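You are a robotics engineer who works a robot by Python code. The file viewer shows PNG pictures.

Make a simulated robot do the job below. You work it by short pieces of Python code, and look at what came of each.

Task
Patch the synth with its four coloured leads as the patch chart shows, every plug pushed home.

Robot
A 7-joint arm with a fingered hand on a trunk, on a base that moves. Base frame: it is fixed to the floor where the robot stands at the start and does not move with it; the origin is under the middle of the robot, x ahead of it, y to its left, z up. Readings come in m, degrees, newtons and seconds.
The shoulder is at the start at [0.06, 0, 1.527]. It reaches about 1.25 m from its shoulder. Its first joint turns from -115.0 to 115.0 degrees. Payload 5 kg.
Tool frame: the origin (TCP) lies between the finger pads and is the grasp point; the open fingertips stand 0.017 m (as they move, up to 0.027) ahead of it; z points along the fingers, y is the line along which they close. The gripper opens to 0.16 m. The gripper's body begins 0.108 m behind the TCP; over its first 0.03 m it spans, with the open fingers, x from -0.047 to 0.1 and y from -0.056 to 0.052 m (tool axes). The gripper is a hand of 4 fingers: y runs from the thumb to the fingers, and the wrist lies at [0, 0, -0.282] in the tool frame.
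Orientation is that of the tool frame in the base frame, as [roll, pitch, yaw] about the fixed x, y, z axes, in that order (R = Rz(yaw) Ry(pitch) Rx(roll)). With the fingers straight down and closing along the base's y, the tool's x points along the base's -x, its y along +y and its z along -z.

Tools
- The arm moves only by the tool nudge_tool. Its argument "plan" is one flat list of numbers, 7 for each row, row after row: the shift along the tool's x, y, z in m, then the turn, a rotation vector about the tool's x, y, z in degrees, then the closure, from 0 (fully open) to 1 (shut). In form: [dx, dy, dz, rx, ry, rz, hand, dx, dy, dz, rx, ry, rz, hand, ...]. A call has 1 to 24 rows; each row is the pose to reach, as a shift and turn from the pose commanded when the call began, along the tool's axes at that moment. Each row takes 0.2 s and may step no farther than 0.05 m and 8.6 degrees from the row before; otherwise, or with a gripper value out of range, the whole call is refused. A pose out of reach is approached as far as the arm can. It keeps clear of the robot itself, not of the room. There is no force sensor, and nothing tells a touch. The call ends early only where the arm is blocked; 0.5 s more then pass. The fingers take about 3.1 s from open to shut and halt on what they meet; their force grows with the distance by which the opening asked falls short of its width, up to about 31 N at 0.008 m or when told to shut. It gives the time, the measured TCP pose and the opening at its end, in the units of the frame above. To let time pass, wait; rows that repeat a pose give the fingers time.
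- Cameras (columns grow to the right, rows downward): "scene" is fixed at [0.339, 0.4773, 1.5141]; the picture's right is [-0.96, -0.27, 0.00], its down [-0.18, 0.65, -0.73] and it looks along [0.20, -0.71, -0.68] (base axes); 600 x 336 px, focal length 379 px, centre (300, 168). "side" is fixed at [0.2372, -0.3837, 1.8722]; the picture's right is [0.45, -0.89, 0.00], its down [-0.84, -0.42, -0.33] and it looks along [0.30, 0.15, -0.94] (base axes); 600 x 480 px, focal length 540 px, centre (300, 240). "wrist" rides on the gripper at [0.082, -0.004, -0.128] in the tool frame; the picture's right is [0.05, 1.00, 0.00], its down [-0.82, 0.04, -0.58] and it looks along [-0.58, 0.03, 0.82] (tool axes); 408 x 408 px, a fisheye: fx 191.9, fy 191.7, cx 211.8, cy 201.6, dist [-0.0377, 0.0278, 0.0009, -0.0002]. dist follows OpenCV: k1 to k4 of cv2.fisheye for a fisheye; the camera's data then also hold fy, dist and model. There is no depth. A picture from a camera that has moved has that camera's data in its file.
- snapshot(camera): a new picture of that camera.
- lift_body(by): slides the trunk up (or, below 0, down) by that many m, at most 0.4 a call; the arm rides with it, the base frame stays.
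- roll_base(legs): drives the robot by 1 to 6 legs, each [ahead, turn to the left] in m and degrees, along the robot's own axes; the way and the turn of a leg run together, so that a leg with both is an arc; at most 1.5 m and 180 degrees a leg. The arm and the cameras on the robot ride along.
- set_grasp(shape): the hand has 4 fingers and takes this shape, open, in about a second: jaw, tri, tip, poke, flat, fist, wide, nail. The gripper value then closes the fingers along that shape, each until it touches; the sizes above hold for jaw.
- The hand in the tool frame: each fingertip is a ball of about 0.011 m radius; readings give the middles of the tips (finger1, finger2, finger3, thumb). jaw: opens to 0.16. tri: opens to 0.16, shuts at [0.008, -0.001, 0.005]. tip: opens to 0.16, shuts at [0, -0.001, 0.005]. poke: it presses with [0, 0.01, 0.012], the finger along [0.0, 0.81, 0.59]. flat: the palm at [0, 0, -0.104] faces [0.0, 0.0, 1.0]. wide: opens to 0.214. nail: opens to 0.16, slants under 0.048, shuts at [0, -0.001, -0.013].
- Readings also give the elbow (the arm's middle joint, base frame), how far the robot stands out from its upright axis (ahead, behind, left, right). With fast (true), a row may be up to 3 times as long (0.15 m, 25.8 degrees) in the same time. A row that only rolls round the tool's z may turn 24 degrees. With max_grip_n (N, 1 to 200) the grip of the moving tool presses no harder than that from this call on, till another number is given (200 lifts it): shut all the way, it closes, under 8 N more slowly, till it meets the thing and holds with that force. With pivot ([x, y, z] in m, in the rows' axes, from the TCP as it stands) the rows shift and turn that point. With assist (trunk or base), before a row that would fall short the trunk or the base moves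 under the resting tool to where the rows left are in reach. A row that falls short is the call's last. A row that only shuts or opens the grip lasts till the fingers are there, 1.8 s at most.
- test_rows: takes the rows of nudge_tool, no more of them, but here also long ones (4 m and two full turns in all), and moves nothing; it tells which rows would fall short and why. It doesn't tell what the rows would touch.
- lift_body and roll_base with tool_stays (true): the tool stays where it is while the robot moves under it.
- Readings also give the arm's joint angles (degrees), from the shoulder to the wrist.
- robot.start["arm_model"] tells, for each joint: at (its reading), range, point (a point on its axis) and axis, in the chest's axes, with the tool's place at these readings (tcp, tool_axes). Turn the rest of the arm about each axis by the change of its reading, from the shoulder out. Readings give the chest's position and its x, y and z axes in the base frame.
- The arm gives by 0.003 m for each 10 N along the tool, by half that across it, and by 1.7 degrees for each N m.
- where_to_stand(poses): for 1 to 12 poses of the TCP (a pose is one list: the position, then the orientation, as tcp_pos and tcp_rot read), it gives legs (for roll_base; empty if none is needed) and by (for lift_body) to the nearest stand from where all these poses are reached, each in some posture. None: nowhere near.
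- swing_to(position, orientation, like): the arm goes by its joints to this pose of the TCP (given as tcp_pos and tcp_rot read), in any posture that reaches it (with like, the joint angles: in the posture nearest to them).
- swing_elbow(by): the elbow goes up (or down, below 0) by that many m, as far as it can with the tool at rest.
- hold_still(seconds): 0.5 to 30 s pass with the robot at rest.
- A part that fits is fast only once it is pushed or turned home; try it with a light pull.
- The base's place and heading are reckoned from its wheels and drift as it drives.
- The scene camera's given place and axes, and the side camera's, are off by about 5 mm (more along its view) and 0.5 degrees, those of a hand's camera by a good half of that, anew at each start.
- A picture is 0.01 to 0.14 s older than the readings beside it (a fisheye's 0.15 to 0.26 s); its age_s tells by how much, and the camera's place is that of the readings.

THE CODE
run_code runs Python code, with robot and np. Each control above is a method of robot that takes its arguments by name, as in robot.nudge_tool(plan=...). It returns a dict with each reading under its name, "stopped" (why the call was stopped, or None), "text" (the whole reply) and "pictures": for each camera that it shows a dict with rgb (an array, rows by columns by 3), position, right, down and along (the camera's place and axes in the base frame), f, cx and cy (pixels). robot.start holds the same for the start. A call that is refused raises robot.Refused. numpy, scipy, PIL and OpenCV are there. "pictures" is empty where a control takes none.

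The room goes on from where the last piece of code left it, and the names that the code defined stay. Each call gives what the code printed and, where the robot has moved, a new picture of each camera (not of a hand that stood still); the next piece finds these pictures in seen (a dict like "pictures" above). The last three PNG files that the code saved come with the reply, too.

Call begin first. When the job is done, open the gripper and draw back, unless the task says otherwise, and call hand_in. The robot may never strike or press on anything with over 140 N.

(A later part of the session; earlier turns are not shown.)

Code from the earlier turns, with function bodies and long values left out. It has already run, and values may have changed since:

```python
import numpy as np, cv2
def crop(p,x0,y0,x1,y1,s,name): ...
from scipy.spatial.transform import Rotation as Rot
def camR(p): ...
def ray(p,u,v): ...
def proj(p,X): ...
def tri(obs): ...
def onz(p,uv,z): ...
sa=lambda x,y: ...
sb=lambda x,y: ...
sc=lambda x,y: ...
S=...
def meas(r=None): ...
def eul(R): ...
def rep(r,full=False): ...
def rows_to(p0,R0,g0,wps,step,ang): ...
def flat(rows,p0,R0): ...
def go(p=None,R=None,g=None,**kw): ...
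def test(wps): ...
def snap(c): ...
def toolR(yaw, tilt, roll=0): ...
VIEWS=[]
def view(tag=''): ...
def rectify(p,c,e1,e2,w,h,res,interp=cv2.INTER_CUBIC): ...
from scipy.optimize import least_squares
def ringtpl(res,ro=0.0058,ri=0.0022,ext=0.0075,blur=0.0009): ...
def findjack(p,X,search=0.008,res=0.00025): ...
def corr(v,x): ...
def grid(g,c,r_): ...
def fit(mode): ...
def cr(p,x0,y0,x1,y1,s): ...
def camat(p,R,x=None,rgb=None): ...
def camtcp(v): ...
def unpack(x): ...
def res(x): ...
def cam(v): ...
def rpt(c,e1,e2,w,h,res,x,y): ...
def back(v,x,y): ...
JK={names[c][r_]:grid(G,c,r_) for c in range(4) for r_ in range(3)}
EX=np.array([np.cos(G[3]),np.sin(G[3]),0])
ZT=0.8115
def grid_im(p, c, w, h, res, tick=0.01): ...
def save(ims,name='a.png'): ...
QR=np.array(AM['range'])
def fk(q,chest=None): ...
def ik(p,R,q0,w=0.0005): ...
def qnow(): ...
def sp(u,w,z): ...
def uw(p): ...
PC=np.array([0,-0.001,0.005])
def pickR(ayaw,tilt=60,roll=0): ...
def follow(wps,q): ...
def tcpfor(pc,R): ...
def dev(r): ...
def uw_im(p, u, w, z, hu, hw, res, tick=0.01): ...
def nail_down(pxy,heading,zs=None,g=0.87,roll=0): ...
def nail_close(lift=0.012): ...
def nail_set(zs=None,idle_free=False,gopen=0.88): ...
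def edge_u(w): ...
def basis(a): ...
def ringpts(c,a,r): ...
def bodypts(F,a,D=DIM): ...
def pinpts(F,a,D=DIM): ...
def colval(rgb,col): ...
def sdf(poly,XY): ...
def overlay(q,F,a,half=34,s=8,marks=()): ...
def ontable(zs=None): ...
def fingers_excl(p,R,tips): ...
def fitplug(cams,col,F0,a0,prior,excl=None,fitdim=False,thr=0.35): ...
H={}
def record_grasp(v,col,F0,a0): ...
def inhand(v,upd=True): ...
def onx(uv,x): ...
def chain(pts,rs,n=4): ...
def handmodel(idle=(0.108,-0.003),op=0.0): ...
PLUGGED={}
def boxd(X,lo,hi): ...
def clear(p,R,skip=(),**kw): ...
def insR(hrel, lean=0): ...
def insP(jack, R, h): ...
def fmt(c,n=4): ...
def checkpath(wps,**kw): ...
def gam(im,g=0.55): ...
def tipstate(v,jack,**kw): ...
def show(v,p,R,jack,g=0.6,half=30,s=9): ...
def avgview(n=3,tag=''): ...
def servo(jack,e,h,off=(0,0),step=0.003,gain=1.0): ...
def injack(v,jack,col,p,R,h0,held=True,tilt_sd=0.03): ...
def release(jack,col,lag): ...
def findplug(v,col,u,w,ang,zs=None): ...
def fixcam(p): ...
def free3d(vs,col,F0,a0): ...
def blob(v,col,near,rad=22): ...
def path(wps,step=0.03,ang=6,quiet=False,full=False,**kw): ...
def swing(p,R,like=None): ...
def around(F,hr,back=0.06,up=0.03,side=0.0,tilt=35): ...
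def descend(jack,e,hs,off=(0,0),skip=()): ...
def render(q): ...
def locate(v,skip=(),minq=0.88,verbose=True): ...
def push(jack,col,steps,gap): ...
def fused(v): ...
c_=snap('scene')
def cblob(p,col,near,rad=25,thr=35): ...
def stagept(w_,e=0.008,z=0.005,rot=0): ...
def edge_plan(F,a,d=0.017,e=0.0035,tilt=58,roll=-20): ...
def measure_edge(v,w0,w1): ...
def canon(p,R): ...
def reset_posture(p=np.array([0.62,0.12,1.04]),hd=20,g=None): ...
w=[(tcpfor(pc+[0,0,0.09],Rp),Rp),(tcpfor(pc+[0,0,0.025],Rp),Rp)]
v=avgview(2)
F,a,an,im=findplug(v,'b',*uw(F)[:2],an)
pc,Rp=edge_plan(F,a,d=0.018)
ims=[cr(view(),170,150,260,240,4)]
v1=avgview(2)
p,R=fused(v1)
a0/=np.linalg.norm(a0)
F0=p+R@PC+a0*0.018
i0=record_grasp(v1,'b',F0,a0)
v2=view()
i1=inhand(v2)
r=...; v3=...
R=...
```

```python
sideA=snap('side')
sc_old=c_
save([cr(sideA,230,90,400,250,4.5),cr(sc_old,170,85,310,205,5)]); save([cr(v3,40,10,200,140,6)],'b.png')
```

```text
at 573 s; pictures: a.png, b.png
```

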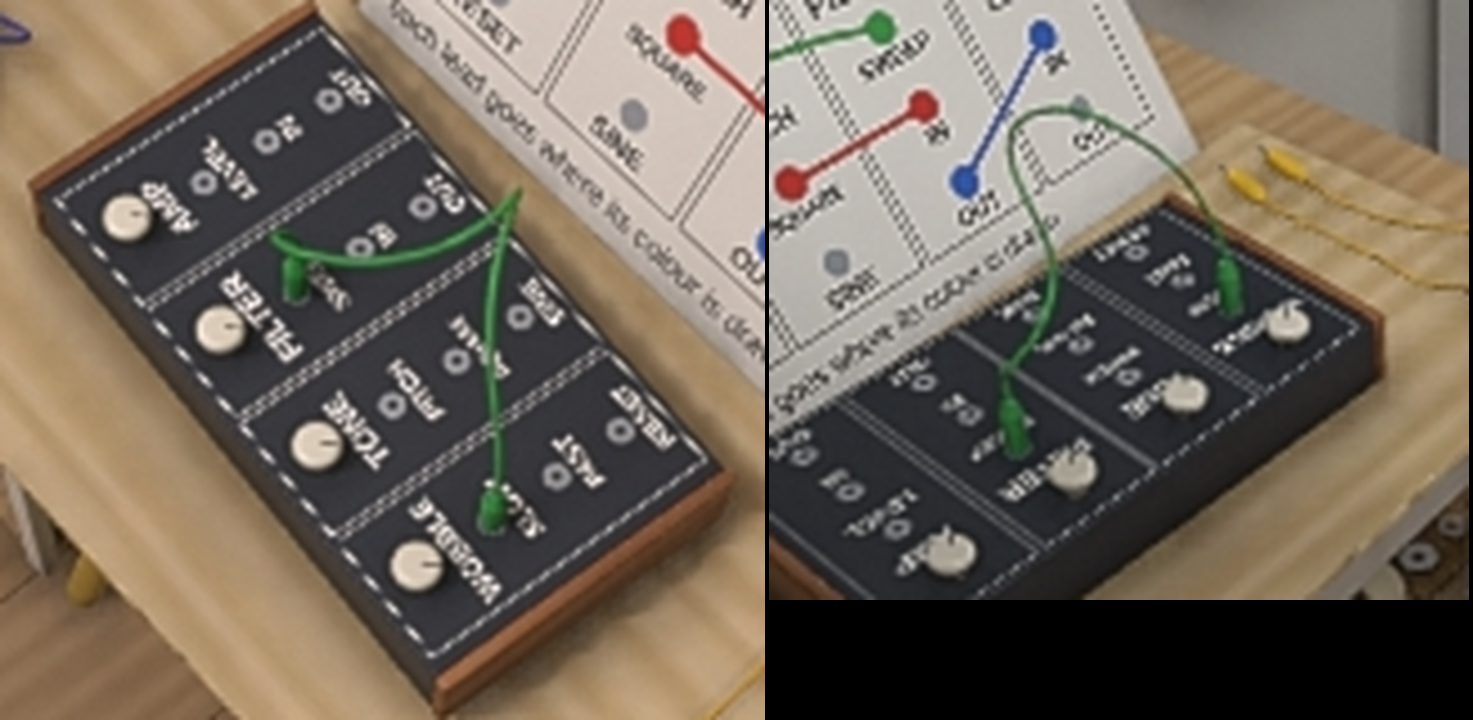

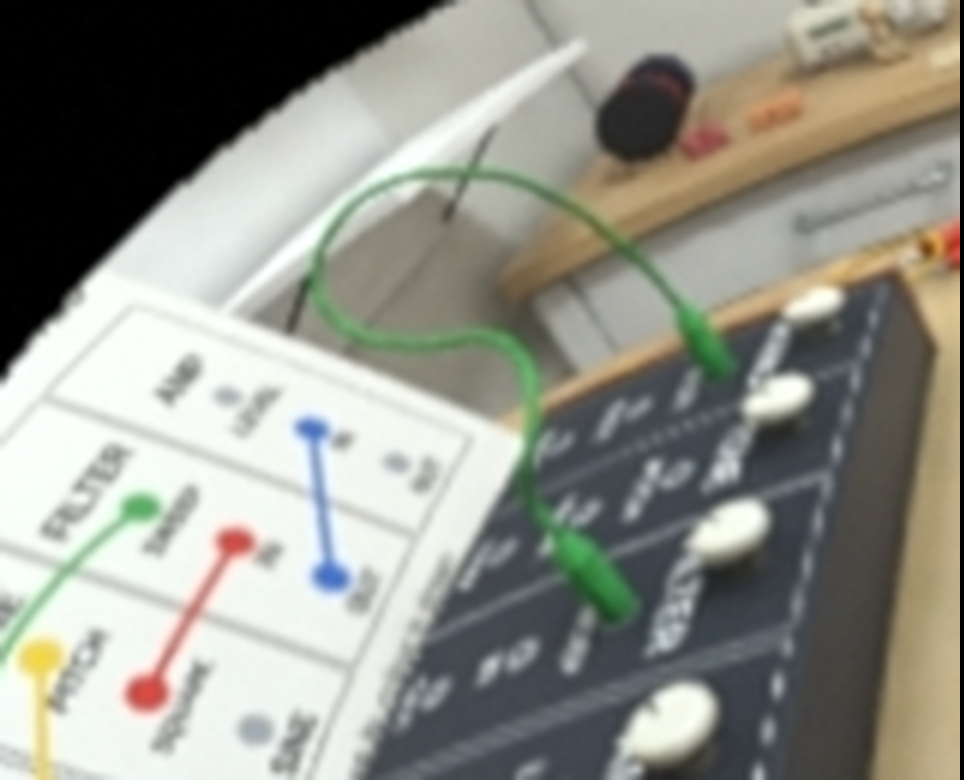

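```python
from scipy.interpolate import BSpline
from scipy.spatial import cKDTree
def dens(pl,n=12):
    pl=np.array(pl,float); return np.vstack([np.linspace(pl[i],pl[i+1],n,endpoint=False) for i in range(len(pl)-1)]+[pl[-1:]])
def fitcable(A,B,views,init,n=10):
    kn=np.r_[[0]*3,np.linspace(0,1,n-2),[1]*3]; Bm=BSpline.design_matrix(np.linspace(0,1,160),kn,3).toarray()
    C0_=dens([A]+list(init)+[B],40); C0_=C0_[np.linspace(0,len(C0_)-1,n).astype(int)]
    def cur(x): return Bm@np.vstack([A,x.reshape(-1,3),B])
    def f(x):
        X=cur(x); out=[np.diff(np.vstack([A,x.reshape(-1,3),B]),2,axis=0).ravel()*25]
        for q,pl in views:
            u=proj(q,X); D=dens(pl,3); out+=[cKDTree(dens(pl)).query(u[::4])[0]*0.6,cKDTree(dens(u,3)).query(D)[0]]
        return np.concatenate(out)
    s_=least_squares(f,C0_[1:-1].ravel(),x_scale=0.01,max_nfev=80); X=cur(s_.x)
    print('cost',s_.cost,'length',np.linalg.norm(np.diff(X,axis=0),axis=1).sum()); return X
pl_side=np.array([(288,255),(275,236),(320,258),(380,262),(440,245),(500,213),(520,190),(505,240),(490,310),(492,400),(497,485)])/4.5+[229.5,89.5]
pl_sc=(np.array([(1008,400),(1005,372),(1040,330),(1052,275),(1025,205),(1010,150),(1025,118),(1065,108),(1120,125),(1180,170),(1220,230),(1227,262)])-[769,0])/5+[169.5,84.5]
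pl_w=np.array([(560,540),(525,480),(535,400),(520,350),(480,337),(420,343),(355,335),(317,280),(335,220),(400,180),(480,175),(570,205),(640,260),(688,312)])/6+[39.5,9.5]
GC=fitcable(JK['SWEEP']+[0,0,0.033],JK['SLOW']+[0,0,0.033],[(fixcam(sideA),pl_side),(fixcam(sc_old),pl_sc),(cam(v3),pl_w)],[sp(0.72,0.17,0.92),sp(0.76,0.13,0.94),sp(0.77,0.12,1.0),sp(0.72,0.08,0.98)])
print(np.round([uw(x)*1000 for x in GC[::10]]))
CABLES={'green':GC}
def cableclear(p,R,**kw):
    out={}
    for nm,m in handmodel(**kw).items():
        X=p+m[:,:3]@R.T
        for k,C in CABLES.items(): out[nm+'~'+k]=(cKDTree(C).query(X)[0]-m[:,3]-0.002).min()
    return sorted(out.items(),key=lambda x:x[1])
for j in('FOUT','AIN','FIN','SQUARE','PITCH','FAST'):
  print(j)
  for hr in range(-120,121,15):
    R=insR(hr); p=insP(j,R,-0.014); c1=[x for x in clear(p,R,idle=(0.095,0.004)) if x[0] not in('thumb-synth','f2-synth')]
    print('  ',hr,fmt(c1,3),'|',fmt(cableclear(p,R),3))
```

```text
f1-synth -4 f3-synth 27 f1-board 42 | thumb~green -15 palm~green 17 cam~green 23
   15 f1-synth -4 f3-synth 27 f1-knob3 36 | thumb~green -17 palm~green 9 cam~green 21
   30 f1-synth -4 f1-knob3 12 f1-SWEEP 23 | thumb~green -17 palm~green -3 f1~green 10
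   45 f1-synth -4 f1-knob3 -2 f1-SWEEP 7 | palm~green -21 thumb~green -14 f1~green -4
   60 f1-synth -4 f1-SWEEP -2 f1-knob2 8 | f1~green -10 cam~green -9 palm~green -9
   75 f1-synth -4 f1-knob2 -2 f1-SWEEP 4 | palm~green -12 f1~green -2 f2~green 5
   90 f1-synth -4 f3-SWEEP 10 f1-knob2 15 | palm~green -9 f3~green -2 f2~green -1
   105 f1-synth -4 f1-knob1 -2 f3-SWEEP 4 | f3~green -10 palm~green -10 f2~green -8
   120 f1-synth -4 f3-SWEEP 14 f1-knob1 17 | f3~green -14 f2~green -5 palm~green 6
AIN
   -120 f1-chart 8 f1-synth 19 f3-synth 27 | f2~green 71 thumb~green 73 f3~green 92
   -105 f1-chart 3 f1-synth 22 f3-synth 31 | thumb~green 68 f2~green 75 f3~green 116
   -90 f1-chart 5 f1-synth 18 f3-chart 25 | thumb~green 64 f2~green 78 palm~green 123
   -75 f1-synth 9 f1-chart 15 f3-chart 23 | thumb~green 59 f2~green 81 palm~green 112
   -60 f1-synth 8 thumb-knob3 25 f3-chart 28 | thumb~green 50 f2~green 83 palm~green 101
   -45 f1-synth 22 thumb-knob3 29 f3-synth 31 | thumb~green 37 f2~green 84 palm~green 90
   -30 thumb-SWEEP 28 f3-synth 30 f1-synth 32 | thumb~green 21 palm~green 78 f2~green 85
   -15 thumb-SWEEP 18 f1-synth 33 f3-synth 37 | thumb~green 8 palm~green 66 f2~green 85
   0 thumb-SWEEP 14 f1-synth 28 f1-board 42 | thumb~green 5 palm~green 53 cam~green 80
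   15 thumb-SWEEP 18 f1-synth 18 f1-board 42 | thumb~green 14 palm~green 35 cam~green 57
   30 f1-synth 6 thumb-SWEEP 28 f1-knob3 28 | palm~green 22 thumb~green 25 cam~green 35
   45 f1-synth -4 f1-knob3 11 f2-knob3 34 | cam~green 15 palm~green 17 thumb~green 36
   60 f1-knob3 -4 f1-synth -4 f3-synth 30 | cam~green 1 palm~green 17 f1~green 34
   75 f1-knob3 -8 f1-synth -4 f3-synth 27 | cam~green -4 palm~green 17 f1~green 19
   90 f1-synth -4 f1-knob3 7 f1-knob2 14 | cam~green -11 f1~green 5 palm~green 23
   105 f1-synth -4 f1-knob2 -3 f1-SWEEP 8 | f1~green -9 cam~green 0 f2~green 20
   120 f1-knob2 -8 f1-SWEEP -8 f1-synth -4 | f1~green -4 f2~green 17 palm~green 27
FIN
   -120 thumb-SWEEP 6 f1-chart 13 f1-synth 19 | thumb~green 12 f2~green 40 f3~green 45
   -105 thumb-SWEEP 1 f1-chart 8 f1-synth 22 | thumb~green 5 f2~green 41 f3~green 61
   -90 thumb-SWEEP -6 f1-chart 10 f1-synth 18 | thumb~green -2 f2~green 41 palm~green 70
   -75 thumb-SWEEP -13 f1-synth 9 f1-chart 20 | thumb~green -12 f2~green 41 palm~green 63
   -60 thumb-SWEEP -13 f1-synth -3 thumb-knob2 25 | thumb~green -11 f2~green 40 palm~green 56
   -45 thumb-SWEEP -6 f1-synth -4 thumb-knob2 29 | thumb~green -5 f2~green 38 palm~green 50
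   -30 f1-synth -4 thumb-SWEEP 3 f3-synth 27 | thumb~green -6 f2~green 36 palm~green 44
   -15 f1-synth -4 thumb-SWEEP 12 f3-synth 27 | thumb~green -6 f2~green 33 palm~green 39
   0 f1-synth -4 thumb-SWEEP 20 f1-knob3 23 | thumb~green -5 f2~green 27 palm~green 36
   15 f1-synth -4 f1-knob3 5 f2-SWEEP 17 | thumb~green -4 f2~green 20 palm~green 30
   30 f1-knob3 -9 f1-synth -4 f2-SWEEP 9 | thumb~green -7 f2~green 9 palm~green 16
   45 f1-synth -4 f2-SWEEP -0 f1-knob3 3 | thumb~green -12 f2~green -2 palm~green 1
   60 f2-SWEEP -8 f1-knob2 -4 f1-synth -4 | thumb~green -16 f2~green -13 palm~green -11
   75 f2-SWEEP -12 f1-knob2 -8 f1-synth -4 | palm~green -19 thumb~green -15 cam~green -12
   90 f2-SWEEP -8 f1-synth -4 f1-knob2 7 | f2~green -10 palm~green -6 thumb~green 4
   105 f1-synth -4 f1-knob1 -3 f2-SWEEP 1 | palm~green -9 f2~green -9 f1~green 12
   120 f1-knob1 -8 f1-synth -4 f2-SWEEP 8 | palm~green -11 f2~green -9 f1~green 10
SQUARE
   -120 thumb-SWEEP 14 f1-chart 18 f1-synth 19 | thumb~green -2 f3~green 11 palm~green 18
   -105 f1-chart 12 thumb-SWEEP 21 f1-synth 22 | thumb~green -15 f3~green 13 palm~green 23
   -90 f1-chart 15 f1-synth 18 thumb-knob1 31 | thumb~green -7 f3~green 16 f2~green 28
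   -75 f1-synth 9 f1-chart 25 thumb-knob1 26 | thumb~green 6 f3~green 21 palm~green 28
   -60 f1-synth -3 thumb-knob1 25 f3-synth 36 | thumb~green 20 f3~green 27 palm~green 27
   -45 f1-synth -4 thumb-knob1 29 f3-synth 31 | f2~green 25 palm~green 26 f1~green 27
   -30 f1-synth -4 f1-SWEEP 19 f3-synth 27 | f1~green 13 f2~green 16 thumb~green 19
   -15 f1-synth -4 f1-SWEEP 2 thumb-SLOW 18 | f1~green 0 thumb~green 3 f2~green 4
   0 f1-SWEEP -9 f1-synth -4 thumb-SLOW 14 | thumb~green -9 f2~green -9 f1~green -5
   15 f1-synth -4 f1-SWEEP 0 f1-knob2 5 | thumb~green -17 f2~green -6 palm~green 9
   30 f1-knob2 -9 f1-synth -4 f3-SWEEP 5 | thumb~green -3 f3~green 1 f2~green 4
   45 f1-synth -4 f3-SWEEP -1 f1-knob2 3 | f3~green -6 palm~green 2 thumb~green 11
   60 f1-knob1 -4 f1-synth -4 f3-knob2 10 | palm~green -0 f3~green 10 f2~green 23
   75 f1-knob1 -8 f1-synth -4 f3-knob2 14 | palm~green 2 f2~green 10 f3~green 14
   90 f1-synth -4 f1-knob1 7 f1-knob0 14 | f2~green -4 palm~green 5 f3~green 5
   105 f1-synth -4 f1-knob0 -3 f1-SLOW 8 | f2~green -11 f3~green -1 f1~green 5
   120 f1-knob0 -8 f1-SLOW -8 f1-synth -4 | f3~green -6 f2~green -1 f1~green 3
PITCH
   -120 f1-synth -4 thumb-knob1 8 thumb-SWEEP 24 | f3~green -8 f2~green -5 thumb~green -2
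   -105 f1-synth -4 thumb-knob1 4 f3-synth 27 | f3~green -12 f2~green 2 thumb~green 12
   -90 f1-synth -4 thumb-knob1 1 f3-synth 27 | f3~green -3 f2~green 8 thumb~green 25
   -75 f1-synth -4 thumb-knob1 -0 f3-synth 27 | f3~green 8 f2~green 11 f1~green 34
   -60 f1-synth -4 thumb-knob1 1 f1-SWEEP 23 | f2~green 10 f3~green 19 f1~green 21
   -45 f1-synth -4 thumb-knob1 4 f1-SWEEP 8 | f2~green 2 f1~green 11 f3~green 24
   -30 f1-synth -4 f1-SWEEP -0 thumb-knob1 10 | f2~green -8 f1~green 6 f3~green 24
   -15 f1-synth -4 f1-SWEEP 6 f1-knob2 13 | f2~green -8 f1~green 13 f3~green 19
   0 f1-synth -4 f1-knob2 -3 f1-knob3 5 | f2~green 5 f3~green 8 thumb~green 15
   15 f1-knob2 -11 f1-synth -4 f3-SWEEP 5 | thumb~green -1 f3~green 3 f2~green 18
   30 f1-synth -3 f1-knob2 3 thumb-SLOW 8 | thumb~green -16 f3~green 15 palm~green 25
   45 f2-knob1 7 f1-synth 8 f3-knob2 10 | thumb~green -12 palm~green 17 f3~green 31
   60 f2-knob1 3 f3-knob2 13 f1-synth 17 | thumb~green -3 palm~green 11 f2~green 47
   75 f2-knob1 1 f1-synth 20 f1-knob1 26 | thumb~green 6 palm~green 7 cam~green 44
   90 f2-knob1 2 f1-synth 15 f1-knob0 26 | palm~green 3 thumb~green 14 f2~green 32
   105 f2-knob1 6 f1-synth 7 f1-knob0 8 | palm~green -2 f2~green 18 thumb~green 19
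   120 f1-knob0 -8 f1-synth -4 f2-knob1 10 | palm~green -8 f2~green 5 thumb~green 6
FAST
   -120 thumb-SLOW 6 f1-synth 19 f1-chart 23 | palm~green -11 thumb~green 9 cam~green 20
   -105 thumb-SLOW 1 f1-chart 17 f1-synth 22 | palm~green -17 thumb~green 5 cam~green 16
   -90 thumb-SLOW -6 f1-synth 18 f1-chart 20 | palm~green -16 thumb~green -3 f1~green -1
   -75 thumb-SLOW -13 f1-synth 9 thumb-knob0 26 | palm~green -11 thumb~green -11 cam~green -5
   -60 thumb-SLOW -13 f1-synth -3 thumb-knob0 25 | f1~green -12 thumb~green -11 palm~green -9
   -45 thumb-SLOW -6 f1-synth -4 thumb-knob0 29 | f3~green -10 f1~green -8 palm~green -5
   -30 f1-synth -4 thumb-SLOW 3 f3-synth 27 | f3~green -10 f1~green -4 palm~green 3
   -15 f1-synth -4 thumb-SLOW 12 f1-SWEEP 21 | f3~green -14 f1~green 4 palm~green 10
   0 f1-synth -4 f1-SWEEP 6 thumb-SLOW 20 | f3~green -13 f1~green 10 f2~green 12
   15 f1-synth -4 f1-knob1 5 f2-SLOW 17 | f3~green -5 f2~green 10 palm~green 25
   30 f1-knob1 -9 f1-synth -4 f2-SLOW 9 | f3~green 6 f2~green 7 palm~green 32
   45 f1-synth -4 f2-SLOW -0 f1-knob1 3 | f2~green -1 f3~green 13 palm~green 39
   60 f2-SLOW -8 f1-knob0 -4 f1-synth -4 | f2~green -9 f3~green 18 thumb~green 42
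   75 f2-SLOW -12 f1-knob0 -8 f1-synth -4 | f2~green -11 f3~green 25 thumb~green 43
   90 f2-SLOW -8 f1-synth -4 f1-knob0 7 | f2~green -4 f3~green 32 thumb~green 44
   105 f1-synth -4 f2-SLOW 1 f3-knob0 10 | f2~green 4 f3~green 38 thumb~green 43
   120 f1-synth 7 f2-SLOW 8 f3-knob0 15 | f2~green 12 thumb~green 42 f3~green 46
at 573 s; pictures: none, as the robot has not moved
```

```python
print(np.round([uw(x)*1000 for x in GC[::12]]).tolist())
def options(j,hs,h=-0.014,lean=0):
    for hr in hs:
        R=insR(hr,lean); p=insP(j,R,h); c1=[x for x in clear(p,R,idle=(0.095,0.004),skip=[j]) if x[0] not in('thumb-synth','f2-synth')]
        print('  ',hr,fmt(c1,3),'|',fmt(cableclear(p,R),3))
options('FOUT',range(-75,20,10))
```

```text
[[704.0, 199.0, 889.0], [693.0, 195.0, 920.0], [696.0, 172.0, 932.0], [716.0, 154.0, 939.0], [738.0, 142.0, 944.0], [755.0, 135.0, 951.0], [764.0, 131.0, 961.0], [766.0, 127.0, 974.0], [762.0, 121.0, 985.0], [752.0, 112.0, 990.0], [741.0, 104.0, 990.0], [728.0, 93.0, 981.0], [715.0, 75.0, 960.0], [705.0, 55.0, 909.0]]
   -75 f1-chart -11 f3-chart -5 thumb-SWEEP 12 | thumb~green 8 palm~green 69 f2~green 77
   -65 f1-chart -3 f3-chart -3 thumb-SWEEP 9 | thumb~green 3 palm~green 60 f2~green 77
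   -55 f3-chart 3 f1-chart 10 thumb-SWEEP 11 | thumb~green 4 palm~green 52 f2~green 76
   -45 f1-synth 9 f3-chart 12 thumb-SWEEP 15 | thumb~green 4 palm~green 42 cam~green 64
   -35 f1-synth -2 thumb-SWEEP 21 f3-chart 24 | thumb~green 0 palm~green 33 cam~green 52
   -25 f1-synth -4 thumb-SWEEP 29 f3-chart 35 | thumb~green -4 palm~green 26 cam~green 40
   -15 f1-synth -4 f3-synth 32 thumb-SWEEP 38 | thumb~green -8 palm~green 21 cam~green 31
   -5 f1-synth -4 f3-synth 27 f1-board 42 | thumb~green -13 palm~green 18 cam~green 25
   5 f1-synth -4 f3-synth 27 f1-board 42 | thumb~green -17 palm~green 17 cam~green 21
   15 f1-synth -4 f3-synth 27 f1-knob3 36 | thumb~green -17 palm~green 9 cam~green 21
at 573 s; pictures: none, as the robot has not moved
```

```python
def checkpath(wps,**kw):
    rows=rows_to(S['p'],S['R'],0,[(p,R,0) for p,R in wps],0.015,5); best={}
    for p,R,_ in rows:
        for k,x in clear(p,R,**kw)[:3]+cableclear(p,R)[:2]: best[k]=min(best.get(k,9),x)
    print('clear:',fmt(sorted(best.items(),key=lambda x:x[1]),6)); return min(best.values())
Ri=insR(-45)
w=[(sp(0.62,0.40,0.93),pickR(-115,40,0)),(sp(0.68,0.38,0.96),insR(30)),(sp(0.72,0.30,0.96),Ri),(insP('FOUT',Ri,0.04)-Ri[:,2]*0.01,Ri),(insP('FOUT',Ri,0.012),Ri)]
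checkpath(w); r=test(w)
path([(p,R,None) for p,R in w[:3]],step=0.015,ang=5,full=True)
v=view(); im=inhand(v); save([im,cr(v,40,40,400,320,2)])
```

```text
clear: thumb~green 6 f3-chart 25 thumb-synth 29 f2-synth 31 thumb-SWEEP 41 f3-board 47
every row is in reach
fingertips at the last pose, as now bent (base frame): [[0.877, -0.105, 0.894], [0.8, -0.162, 0.899], [0.889, -0.157, 0.923], [0.77, -0.171, 0.898]]
t 583.3 stop None p [ 0.7781 -0.0491  0.9595] rot [175.9, 30.6, 106.6] w 0.0085 dp_mm [-0.4 -0.5 -0.5] dR [-0.06 -0.08 -0.12]
  tips [[0.0298, 0.1049, 0.0003], [-0.0003, 0.0134, 0.0061], [-0.0302, 0.1007, 0.0027], [-0.0003, -0.0165, 0.0049]] 
  q [-47.4, 79.6, -58.1, 99.5, 64.5, 29.1, -50.5] elbow [0.4232, 0.3421, 1.4472] chest [0.0002, 0.0009, 1.3808] base [-0.0044, 0.0011, 0.0]
inhand dF mm [-0.18 -0.06 -0.31] a [ 0.5086 -0.0356  0.8603] bias 0.06
at 584 s; pictures: scene, wrist, side, a.png
```

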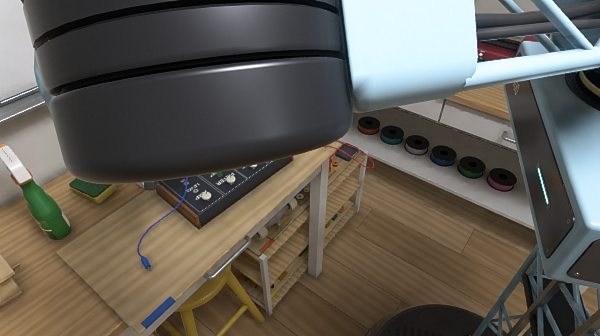

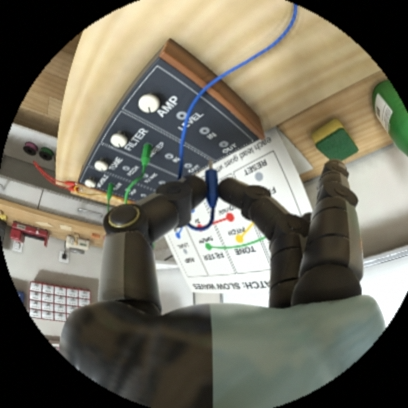

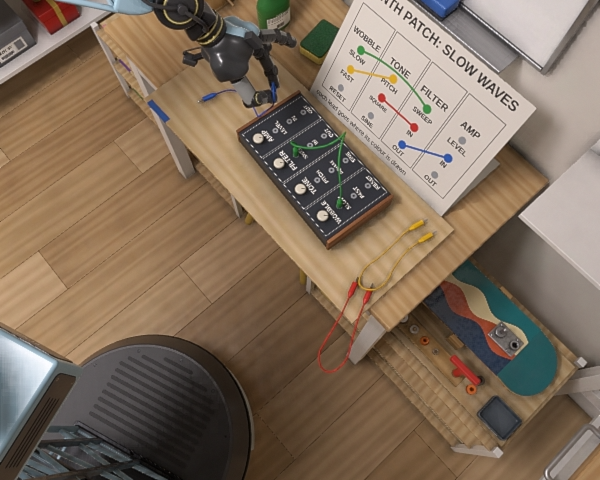

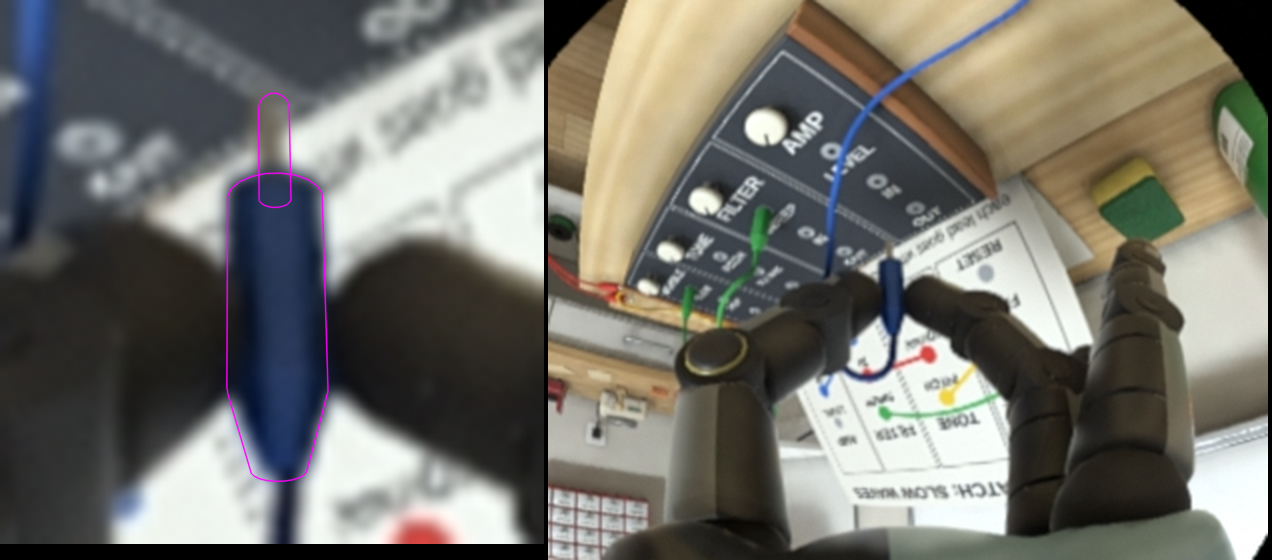

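```python
r=robot.swing_elbow(by=0.10); rep(r,True)
H['F']=H['F0'].copy(); H['a']=H['a0'].copy()
Ri=insR(-45); w=[(insP('FOUT',Ri,0.04)-Ri[:,2]*0.01,Ri),(insP('FOUT',Ri,0.010),Ri)]
test(w+[(insP('FOUT',Ri,-0.02),Ri)]); path([(p,R,None) for p,R in w],step=0.012,full=True)
v=avgview(4); inhand(v,False); p,R,e=tipstate(v,'FOUT'); save(show(v,p,R,'FOUT'))
```

```text
t 585.9 stop None p [ 0.7777 -0.0483  0.9608] rot [175.9, 30.6, 106.6] w 0.0085 dp_mm [-0.8  0.3  0.8] dR [-0.06 -0.08 -0.12]
  tips [[0.0298, 0.1049, 0.0003], [-0.0003, 0.0134, 0.0061], [-0.0302, 0.1007, 0.0027], [-0.0003, -0.0165, 0.0049]] 
  q [-35.9, 66.6, -39.2, 99.7, 17.1, 16.7, -15.0] elbow [0.4551, 0.2534, 1.5482] chest [0.0001, 0.0008, 1.3773] base [-0.0044, 0.0011, 0.0]
every row is in reach
fingertips at the last pose, as now bent (base frame): [[0.877, -0.105, 0.862], [0.8, -0.162, 0.867], [0.889, -0.156, 0.89], [0.77, -0.171, 0.866]]
t 589.1 stop None p [ 0.7852 -0.1632  0.8988] rot [175.9, 30.6, 106.6] w 0.0085 dp_mm [-0.4  0.2 -2. ] dR [-0.07 -0.04 -0.12]
  tips [[0.0298, 0.1049, 0.0003], [-0.0003, 0.0134, 0.0061], [-0.0302, 0.1007, 0.0027], [-0.0003, -0.0165, 0.0049]] 
  q [-22.6, 71.2, -34.4, 96.1, 14.5, 9.2, -19.6] elbow [0.5174, 0.1634, 1.5058] chest [-0.0, 0.0005, 1.3773] base [-0.0044, 0.0011, 0.0]
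inhand dF mm [ 0.5  -0.81  0.84] a [ 0.5081 -0.0543  0.8596] bias 0.13
loc 36 feat; shift [-0.7  0.1  0.9] [ 0.04 -0.01 -0.21] med px 0.05
tip-jack fwd,left,up mm [ 0.19 -1.44  8.4 ] lean fwd,left deg [-0.  0.]
at 590 s; pictures: scene, wrist, side, a.png
```

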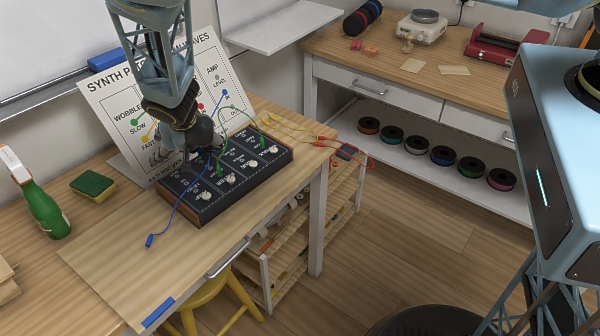

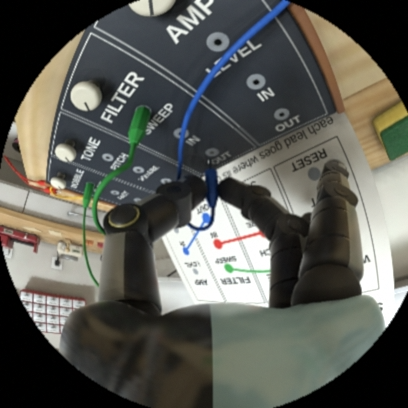

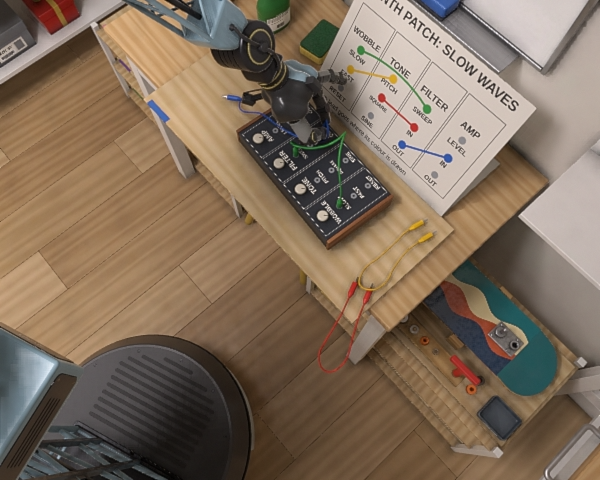

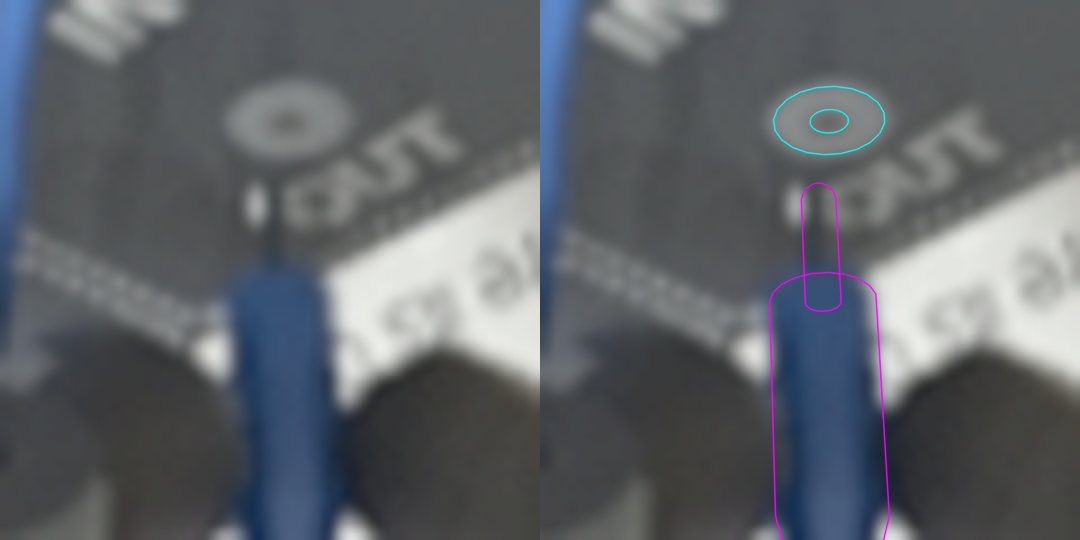

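```python
def cmp(vs,g=0.6):
    out=[]
    for x in vs:
        q=camat(np.zeros(3),np.eye(3),rgb=gam(x['rgb'],g)); o=overlay(q,H['F'],H['a'],half=32,s=10); c=proj(q,H['F']-H['a']*0.010); x0,y0=(c-32).astype(int)
        out+=[cr(q,x0,y0,x0+64,y0+64,10)[:,190:450],o[:,190:450]]
    return out
save(cmp([v3,VIEWS[-2],v]))
```

```text
at 590 s; pictures: a.png
```

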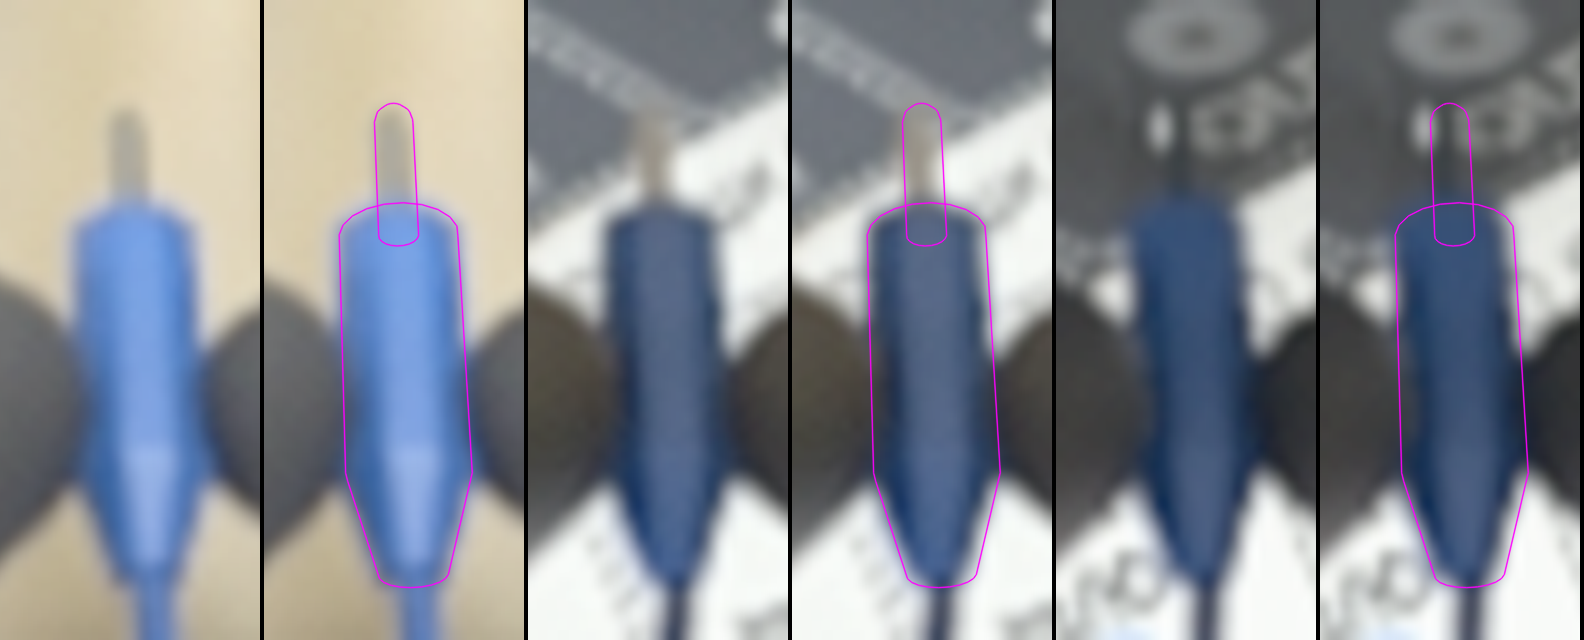

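```python
H['F']=H['F']+[0,-0.0003,0]
p,R,e=tipstate(v,'FOUT')
e,ims,v,p,R=descend('FOUT',e,[0.004,0.001,-0.0015,-0.004])
save(np.vstack([np.hstack(ims[:2]),np.hstack(ims[2:])]))
```

```text
loc 36 feat; shift [-0.7  0.1  0.9] [ 0.04 -0.01 -0.21] med px 0.05
tip-jack fwd,left,up mm [ 0.2  -1.74  8.38] lean fwd,left deg [-0.  0.]
inhand dF mm [ 0.46 -0.74  0.78] a [ 0.5081 -0.0536  0.8596] bias 0.05
loc 33 feat; shift [-0.6 -0.6  0.3] [ 0.03  0.01 -0.16] med px 0.05
tip-jack fwd,left,up mm [ 0.03 -0.25  5.33] lean fwd,left deg [-0. -0.]
   h 0.004 w 0.0085 lag [-1.2 -0.6 -0.3]
inhand dF mm [ 0.33 -0.79  0.55] a [ 0.508  -0.0552  0.8596] bias 0.2
loc 34 feat; shift [-0.6 -0.4  0.6] [ 0.01 -0.   -0.18] med px 0.06
tip-jack fwd,left,up mm [0.85 0.03 1.2 ] lean fwd,left deg [-0. -0.]
   h 0.001 w 0.0085 lag [-0.9 -1.3 -0.1]
inhand dF mm [ 0.24 -0.91  0.42] a [ 0.5076 -0.0661  0.859 ] bias 0.27
loc 33 feat; shift [-0.7 -0.2  0.4] [-0.01 -0.03 -0.14] med px 0.06
tip-jack fwd,left,up mm [-0.26  0.33 -1.21] lean fwd,left deg [0. 0.]
   h -0.0015 w 0.0085 lag [-0.7 -0.8  0.2]
inhand dF mm [ 0.05 -0.73  0.09] a [ 0.5079 -0.0592  0.8594] bias 0.26
loc 35 feat; shift [-0.2 -0.5  1.1] [-0.04 -0.01 -0.19] med px 0.07
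tip-jack fwd,left,up mm [-0.43  0.45 -2.81] lean fwd,left deg [0.1 0. ]
   h -0.004 w 0.0086 lag [-0.7 -0.6  1.4]
at 596 s; pictures: scene, wrist, side, a.png
```

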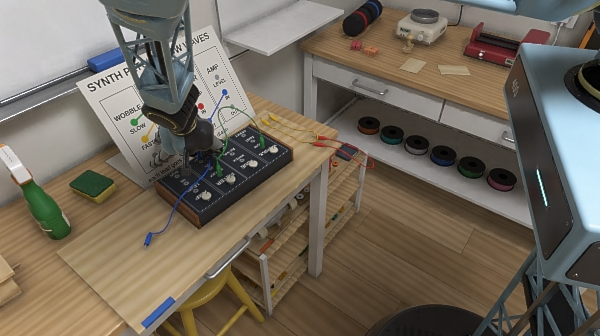

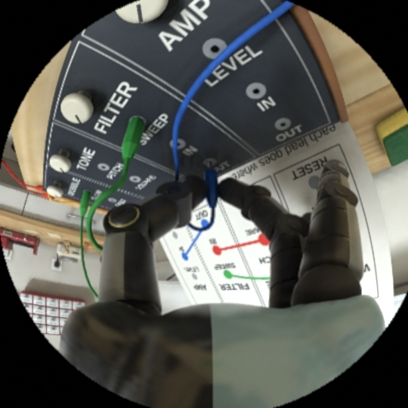

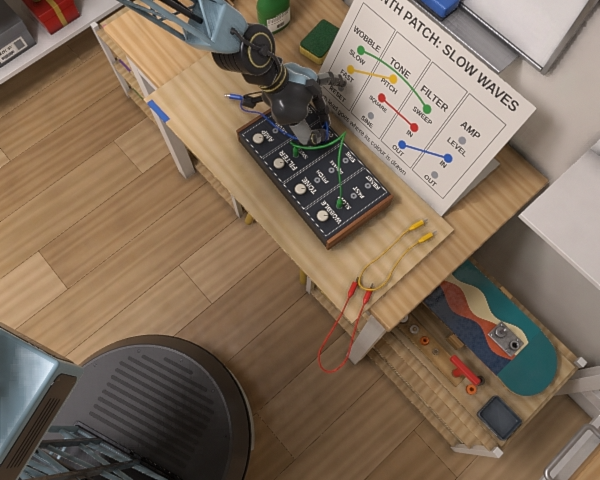

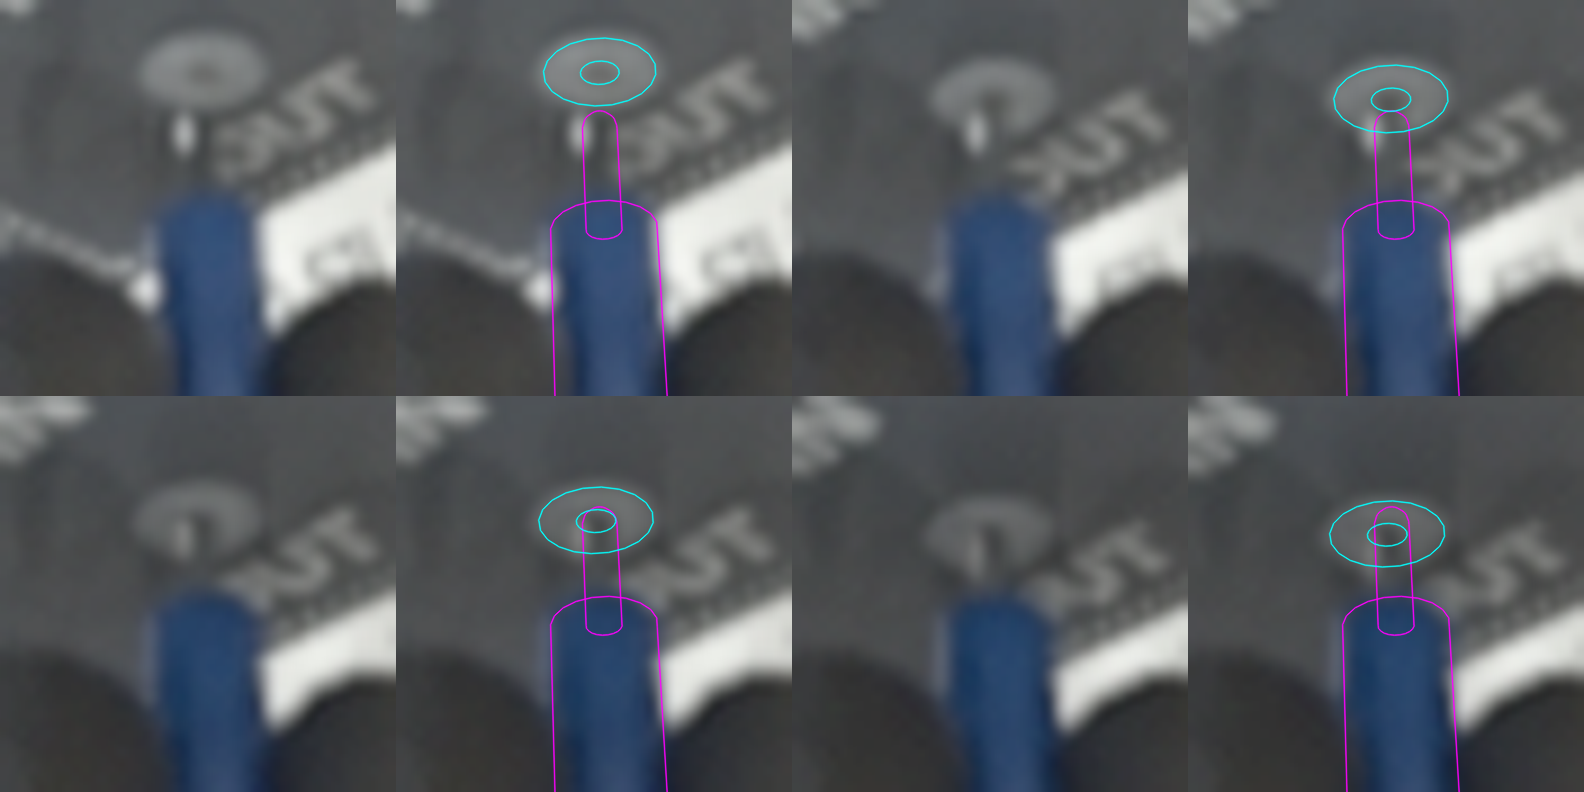

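```python
print(S['last']['tcp_pos'])
go(p=S['p']+np.array([0,0,-0.003]))
v=avgview(3)
r=tipstate(v,'FOUT')
print(S['p'],S['last']['tcp_pos'],S['last']['gripper_width'],H)
```

```text
[0.7866, -0.1624, 0.8875]
t 596.7 stop None p [ 0.7864 -0.1617  0.8838] rot [175.9, 30.6, 106.6] w 0.0078 dp_mm [-0.5  0.5  0.2] dR [-0.07 -0.04 -0.12]
loc 30 feat; shift [-0.4 -0.2  0.8] [-0.02 -0.02 -0.19] med px 0.06
tip-jack fwd,left,up mm [-0.61  0.46 -6.34] lean fwd,left deg [0. 0.]
[ 0.7869 -0.1622  0.8836] [0.7864, -0.1617, 0.8838] 0.0078 {'F': array([ 0.0085, -0.0012,  0.0196]), 'a': array([ 0.5078, -0.0612,  0.8593]), 'col': 'b', 'F0': array([ 0.0085, -0.0009,  0.0196]), 'a0': array([ 0.5078, -0.0612,  0.8593])}
at 597 s; pictures: scene, wrist, side
```

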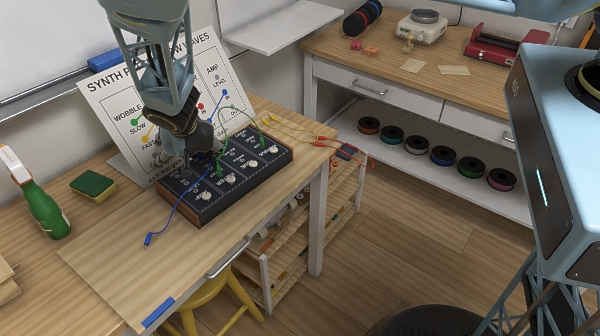

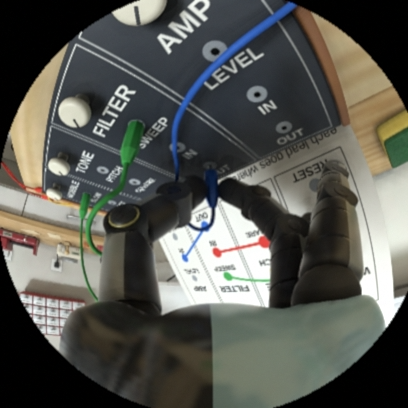

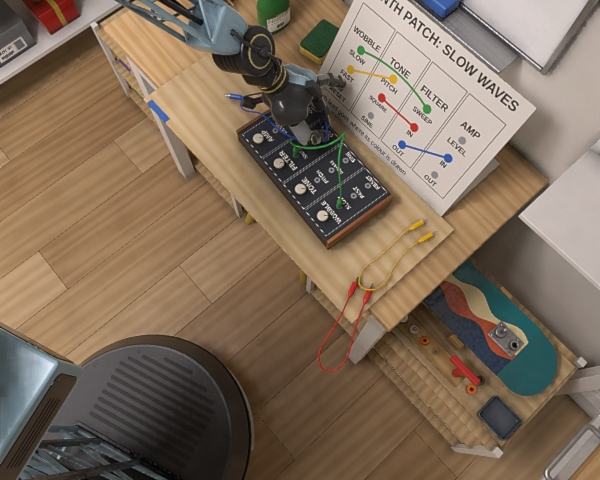

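```python
print(inhand(v,upd=False))
p,R,e=r
show(v,p,R,'FOUT')
```

```text
inhand dF mm [-0.1  -0.47 -0.17] a [ 0.5079 -0.0548  0.8597] bias 0.27
[[[ 31  55 104]
  [ 31  54 102]
  [ 31  54 100]
  ...
  [ 50  51  50]
  [ 51  51  50]
  [ 49  50  49]]

 [[ 31  55 104]
  [ 31  54 102]
  [ 31  54 100]
  ...
  [ 51  52  51]
  [ 51  52  51]
  [ 50  51  50]]

 [[ 31  55 104]
  [ 31  54 102]
  [ 31  54 100]
  ...
  [ 51  52  51]
  [ 51  52  51]
  [ 50  51  50]]

 ...

 [[ 42  42  40]
  [ 43  42  40]
  [ 43  43  41]
  ...
  [ 70  71  69]
  [ 67  68  66]
  [ 65  65  64]]

 [[ 42  42  40]
  [ 43  42  40]
  [ 43  43  41]
  ...
  [ 71  72  70]
  [ 68  69  67]
  [ 66  66  65]]

 [[ 42  42  40]
  [ 43  42  40]
  [ 43  43  41]
  ...
  [ 72  74  72]
  [ 69  70  68]
  [ 67  67  67]]]
at 597 s; pictures: none, as the robot has not moved
```

```python
go(g=1.0,max_grip_n=25)
gap,lag=push('FOUT','b',[0.003,0.004,0.003,0.002],0.0075)
print(gap,lag)
```

```text
t 597.8 stop None p [ 0.7861 -0.1627  0.8833] rot [175.9, 30.6, 106.6] w 0.0084 dp_mm [-0.8 -0.5 -0.3] dR [-0.07 -0.04 -0.12]
w 0.0077 lag [-1.2 -0.4  2.1] [ 0.03 -0.05 -0.26] pinch h 22.8
FOUT gap mm 6.4 xy [0.1 0.2] lean [ 1.3 -0.8] bias 0.37
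w 0.0077 lag [-0.8 -1.2  4.3] [-0.02 -0.08 -0.22] pinch h 21.0
FOUT gap mm 5.1 xy [0.3 0.1] lean [ 1.4 -0.2] bias 0.21
w 0.0077 lag [-0.7 -0.8  2.9] [-0.07 -0.05 -0.23] pinch h 16.6
FOUT gap mm 0.5 xy [0.4 0.1] lean [ 1.6 -0.7] bias 0.31
w 0.0078 lag [-0.7 -0.8  4.7] [-0.08 -0.1  -0.2 ] pinch h 16.4
FOUT gap mm 0.5 xy [0.4 0.1] lean [ 1.7 -0.9] bias 0.31
0.00047387239839535855 0.004659384421031754
at 603 s; pictures: scene, wrist, side, a.png
```

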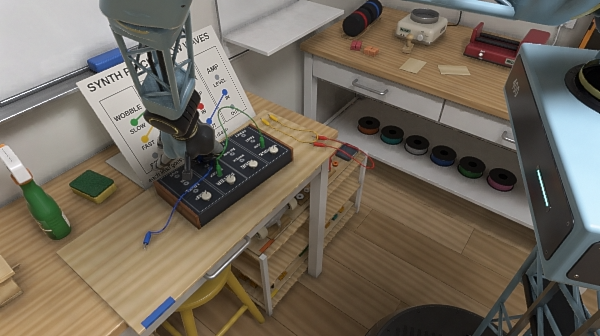

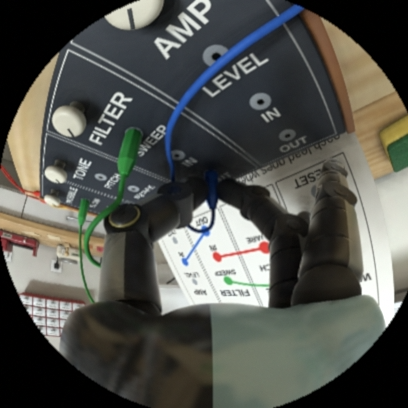

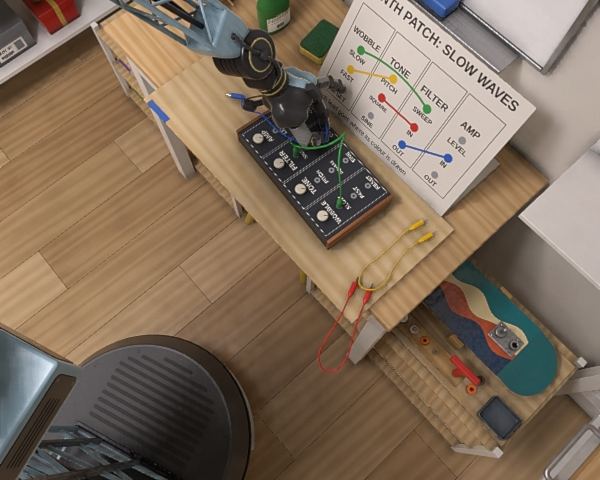

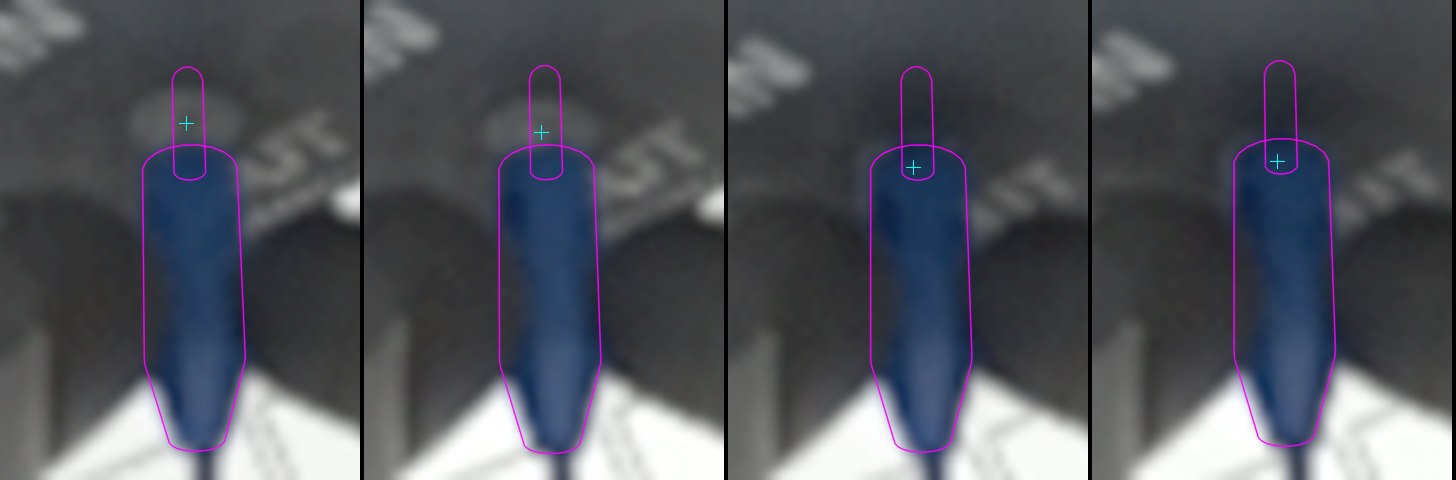

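```python
gap,lag=push('FOUT','b',[0.0015],0.0005)
r=release('FOUT','b',lag)
print(S['p'],S['g'])
```

```text
w 0.0078 lag [-1.  -0.6  5.7] [-0.17 -0.19 -0.22] pinch h 15.9
FOUT gap mm 0.2 xy [0.5 0.1] lean [ 1.9 -0.3] bias 0.22
loc 37 feat; shift [-0.6 -0.9  0.2] [-0.05 -0.   -0.21] med px 0.06
FOUT gap mm 0.8 xy [0.1 0.1] lean [ 2.1 -0.5] bias 0.29
[ 0.7843 -0.1566  0.8902] 0.86
at 609 s; pictures: scene, wrist, side, a.png
```

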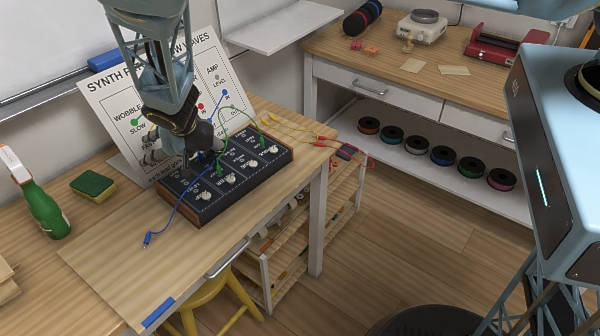

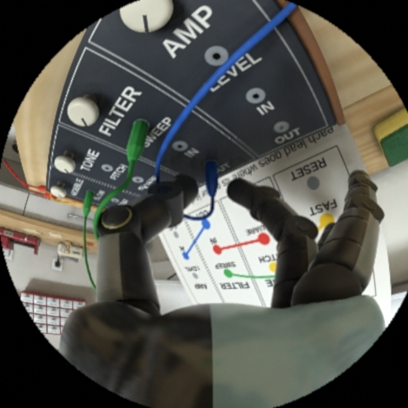

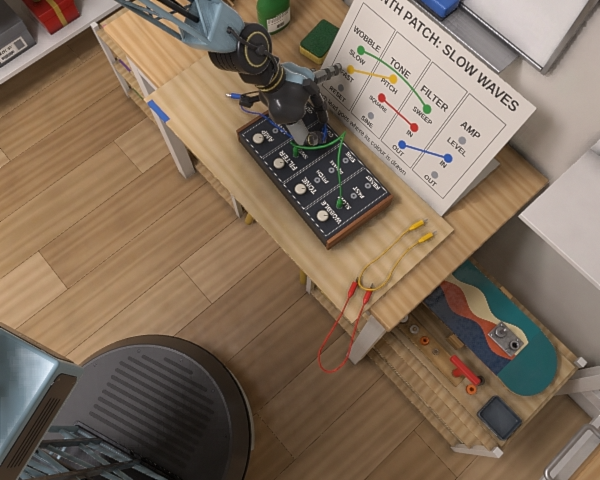

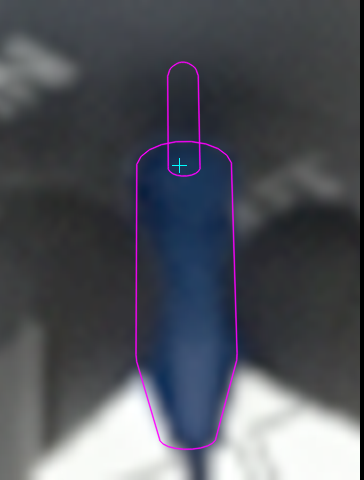

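```python
print(PLUGGED)
go(p=S['p']-S['R'][:,2]*0.035)
v1=view()
save([cr(v1['wrist'],60,40,360,340,3)])
```

```text
{'SWEEP': 'g', 'SLOW': 'g', 'FOUT': 'b'}
t 609.6 stop None p [ 0.7767 -0.1412  0.9194] rot [175.9, 30.4, 106.7] w 0.0225 dp_mm [-0.1 -0.9 -0.8] dR [ 0.12  0.01 -0.02]
Traceback (most recent call last):
  File "code104", line 4, in <module>
    save([cr(v1['wrist'],60,40,360,340,3)])
             ~~^^^^^^^^^
KeyError: 'wrist'
at 610 s; pictures: scene, wrist, side
```

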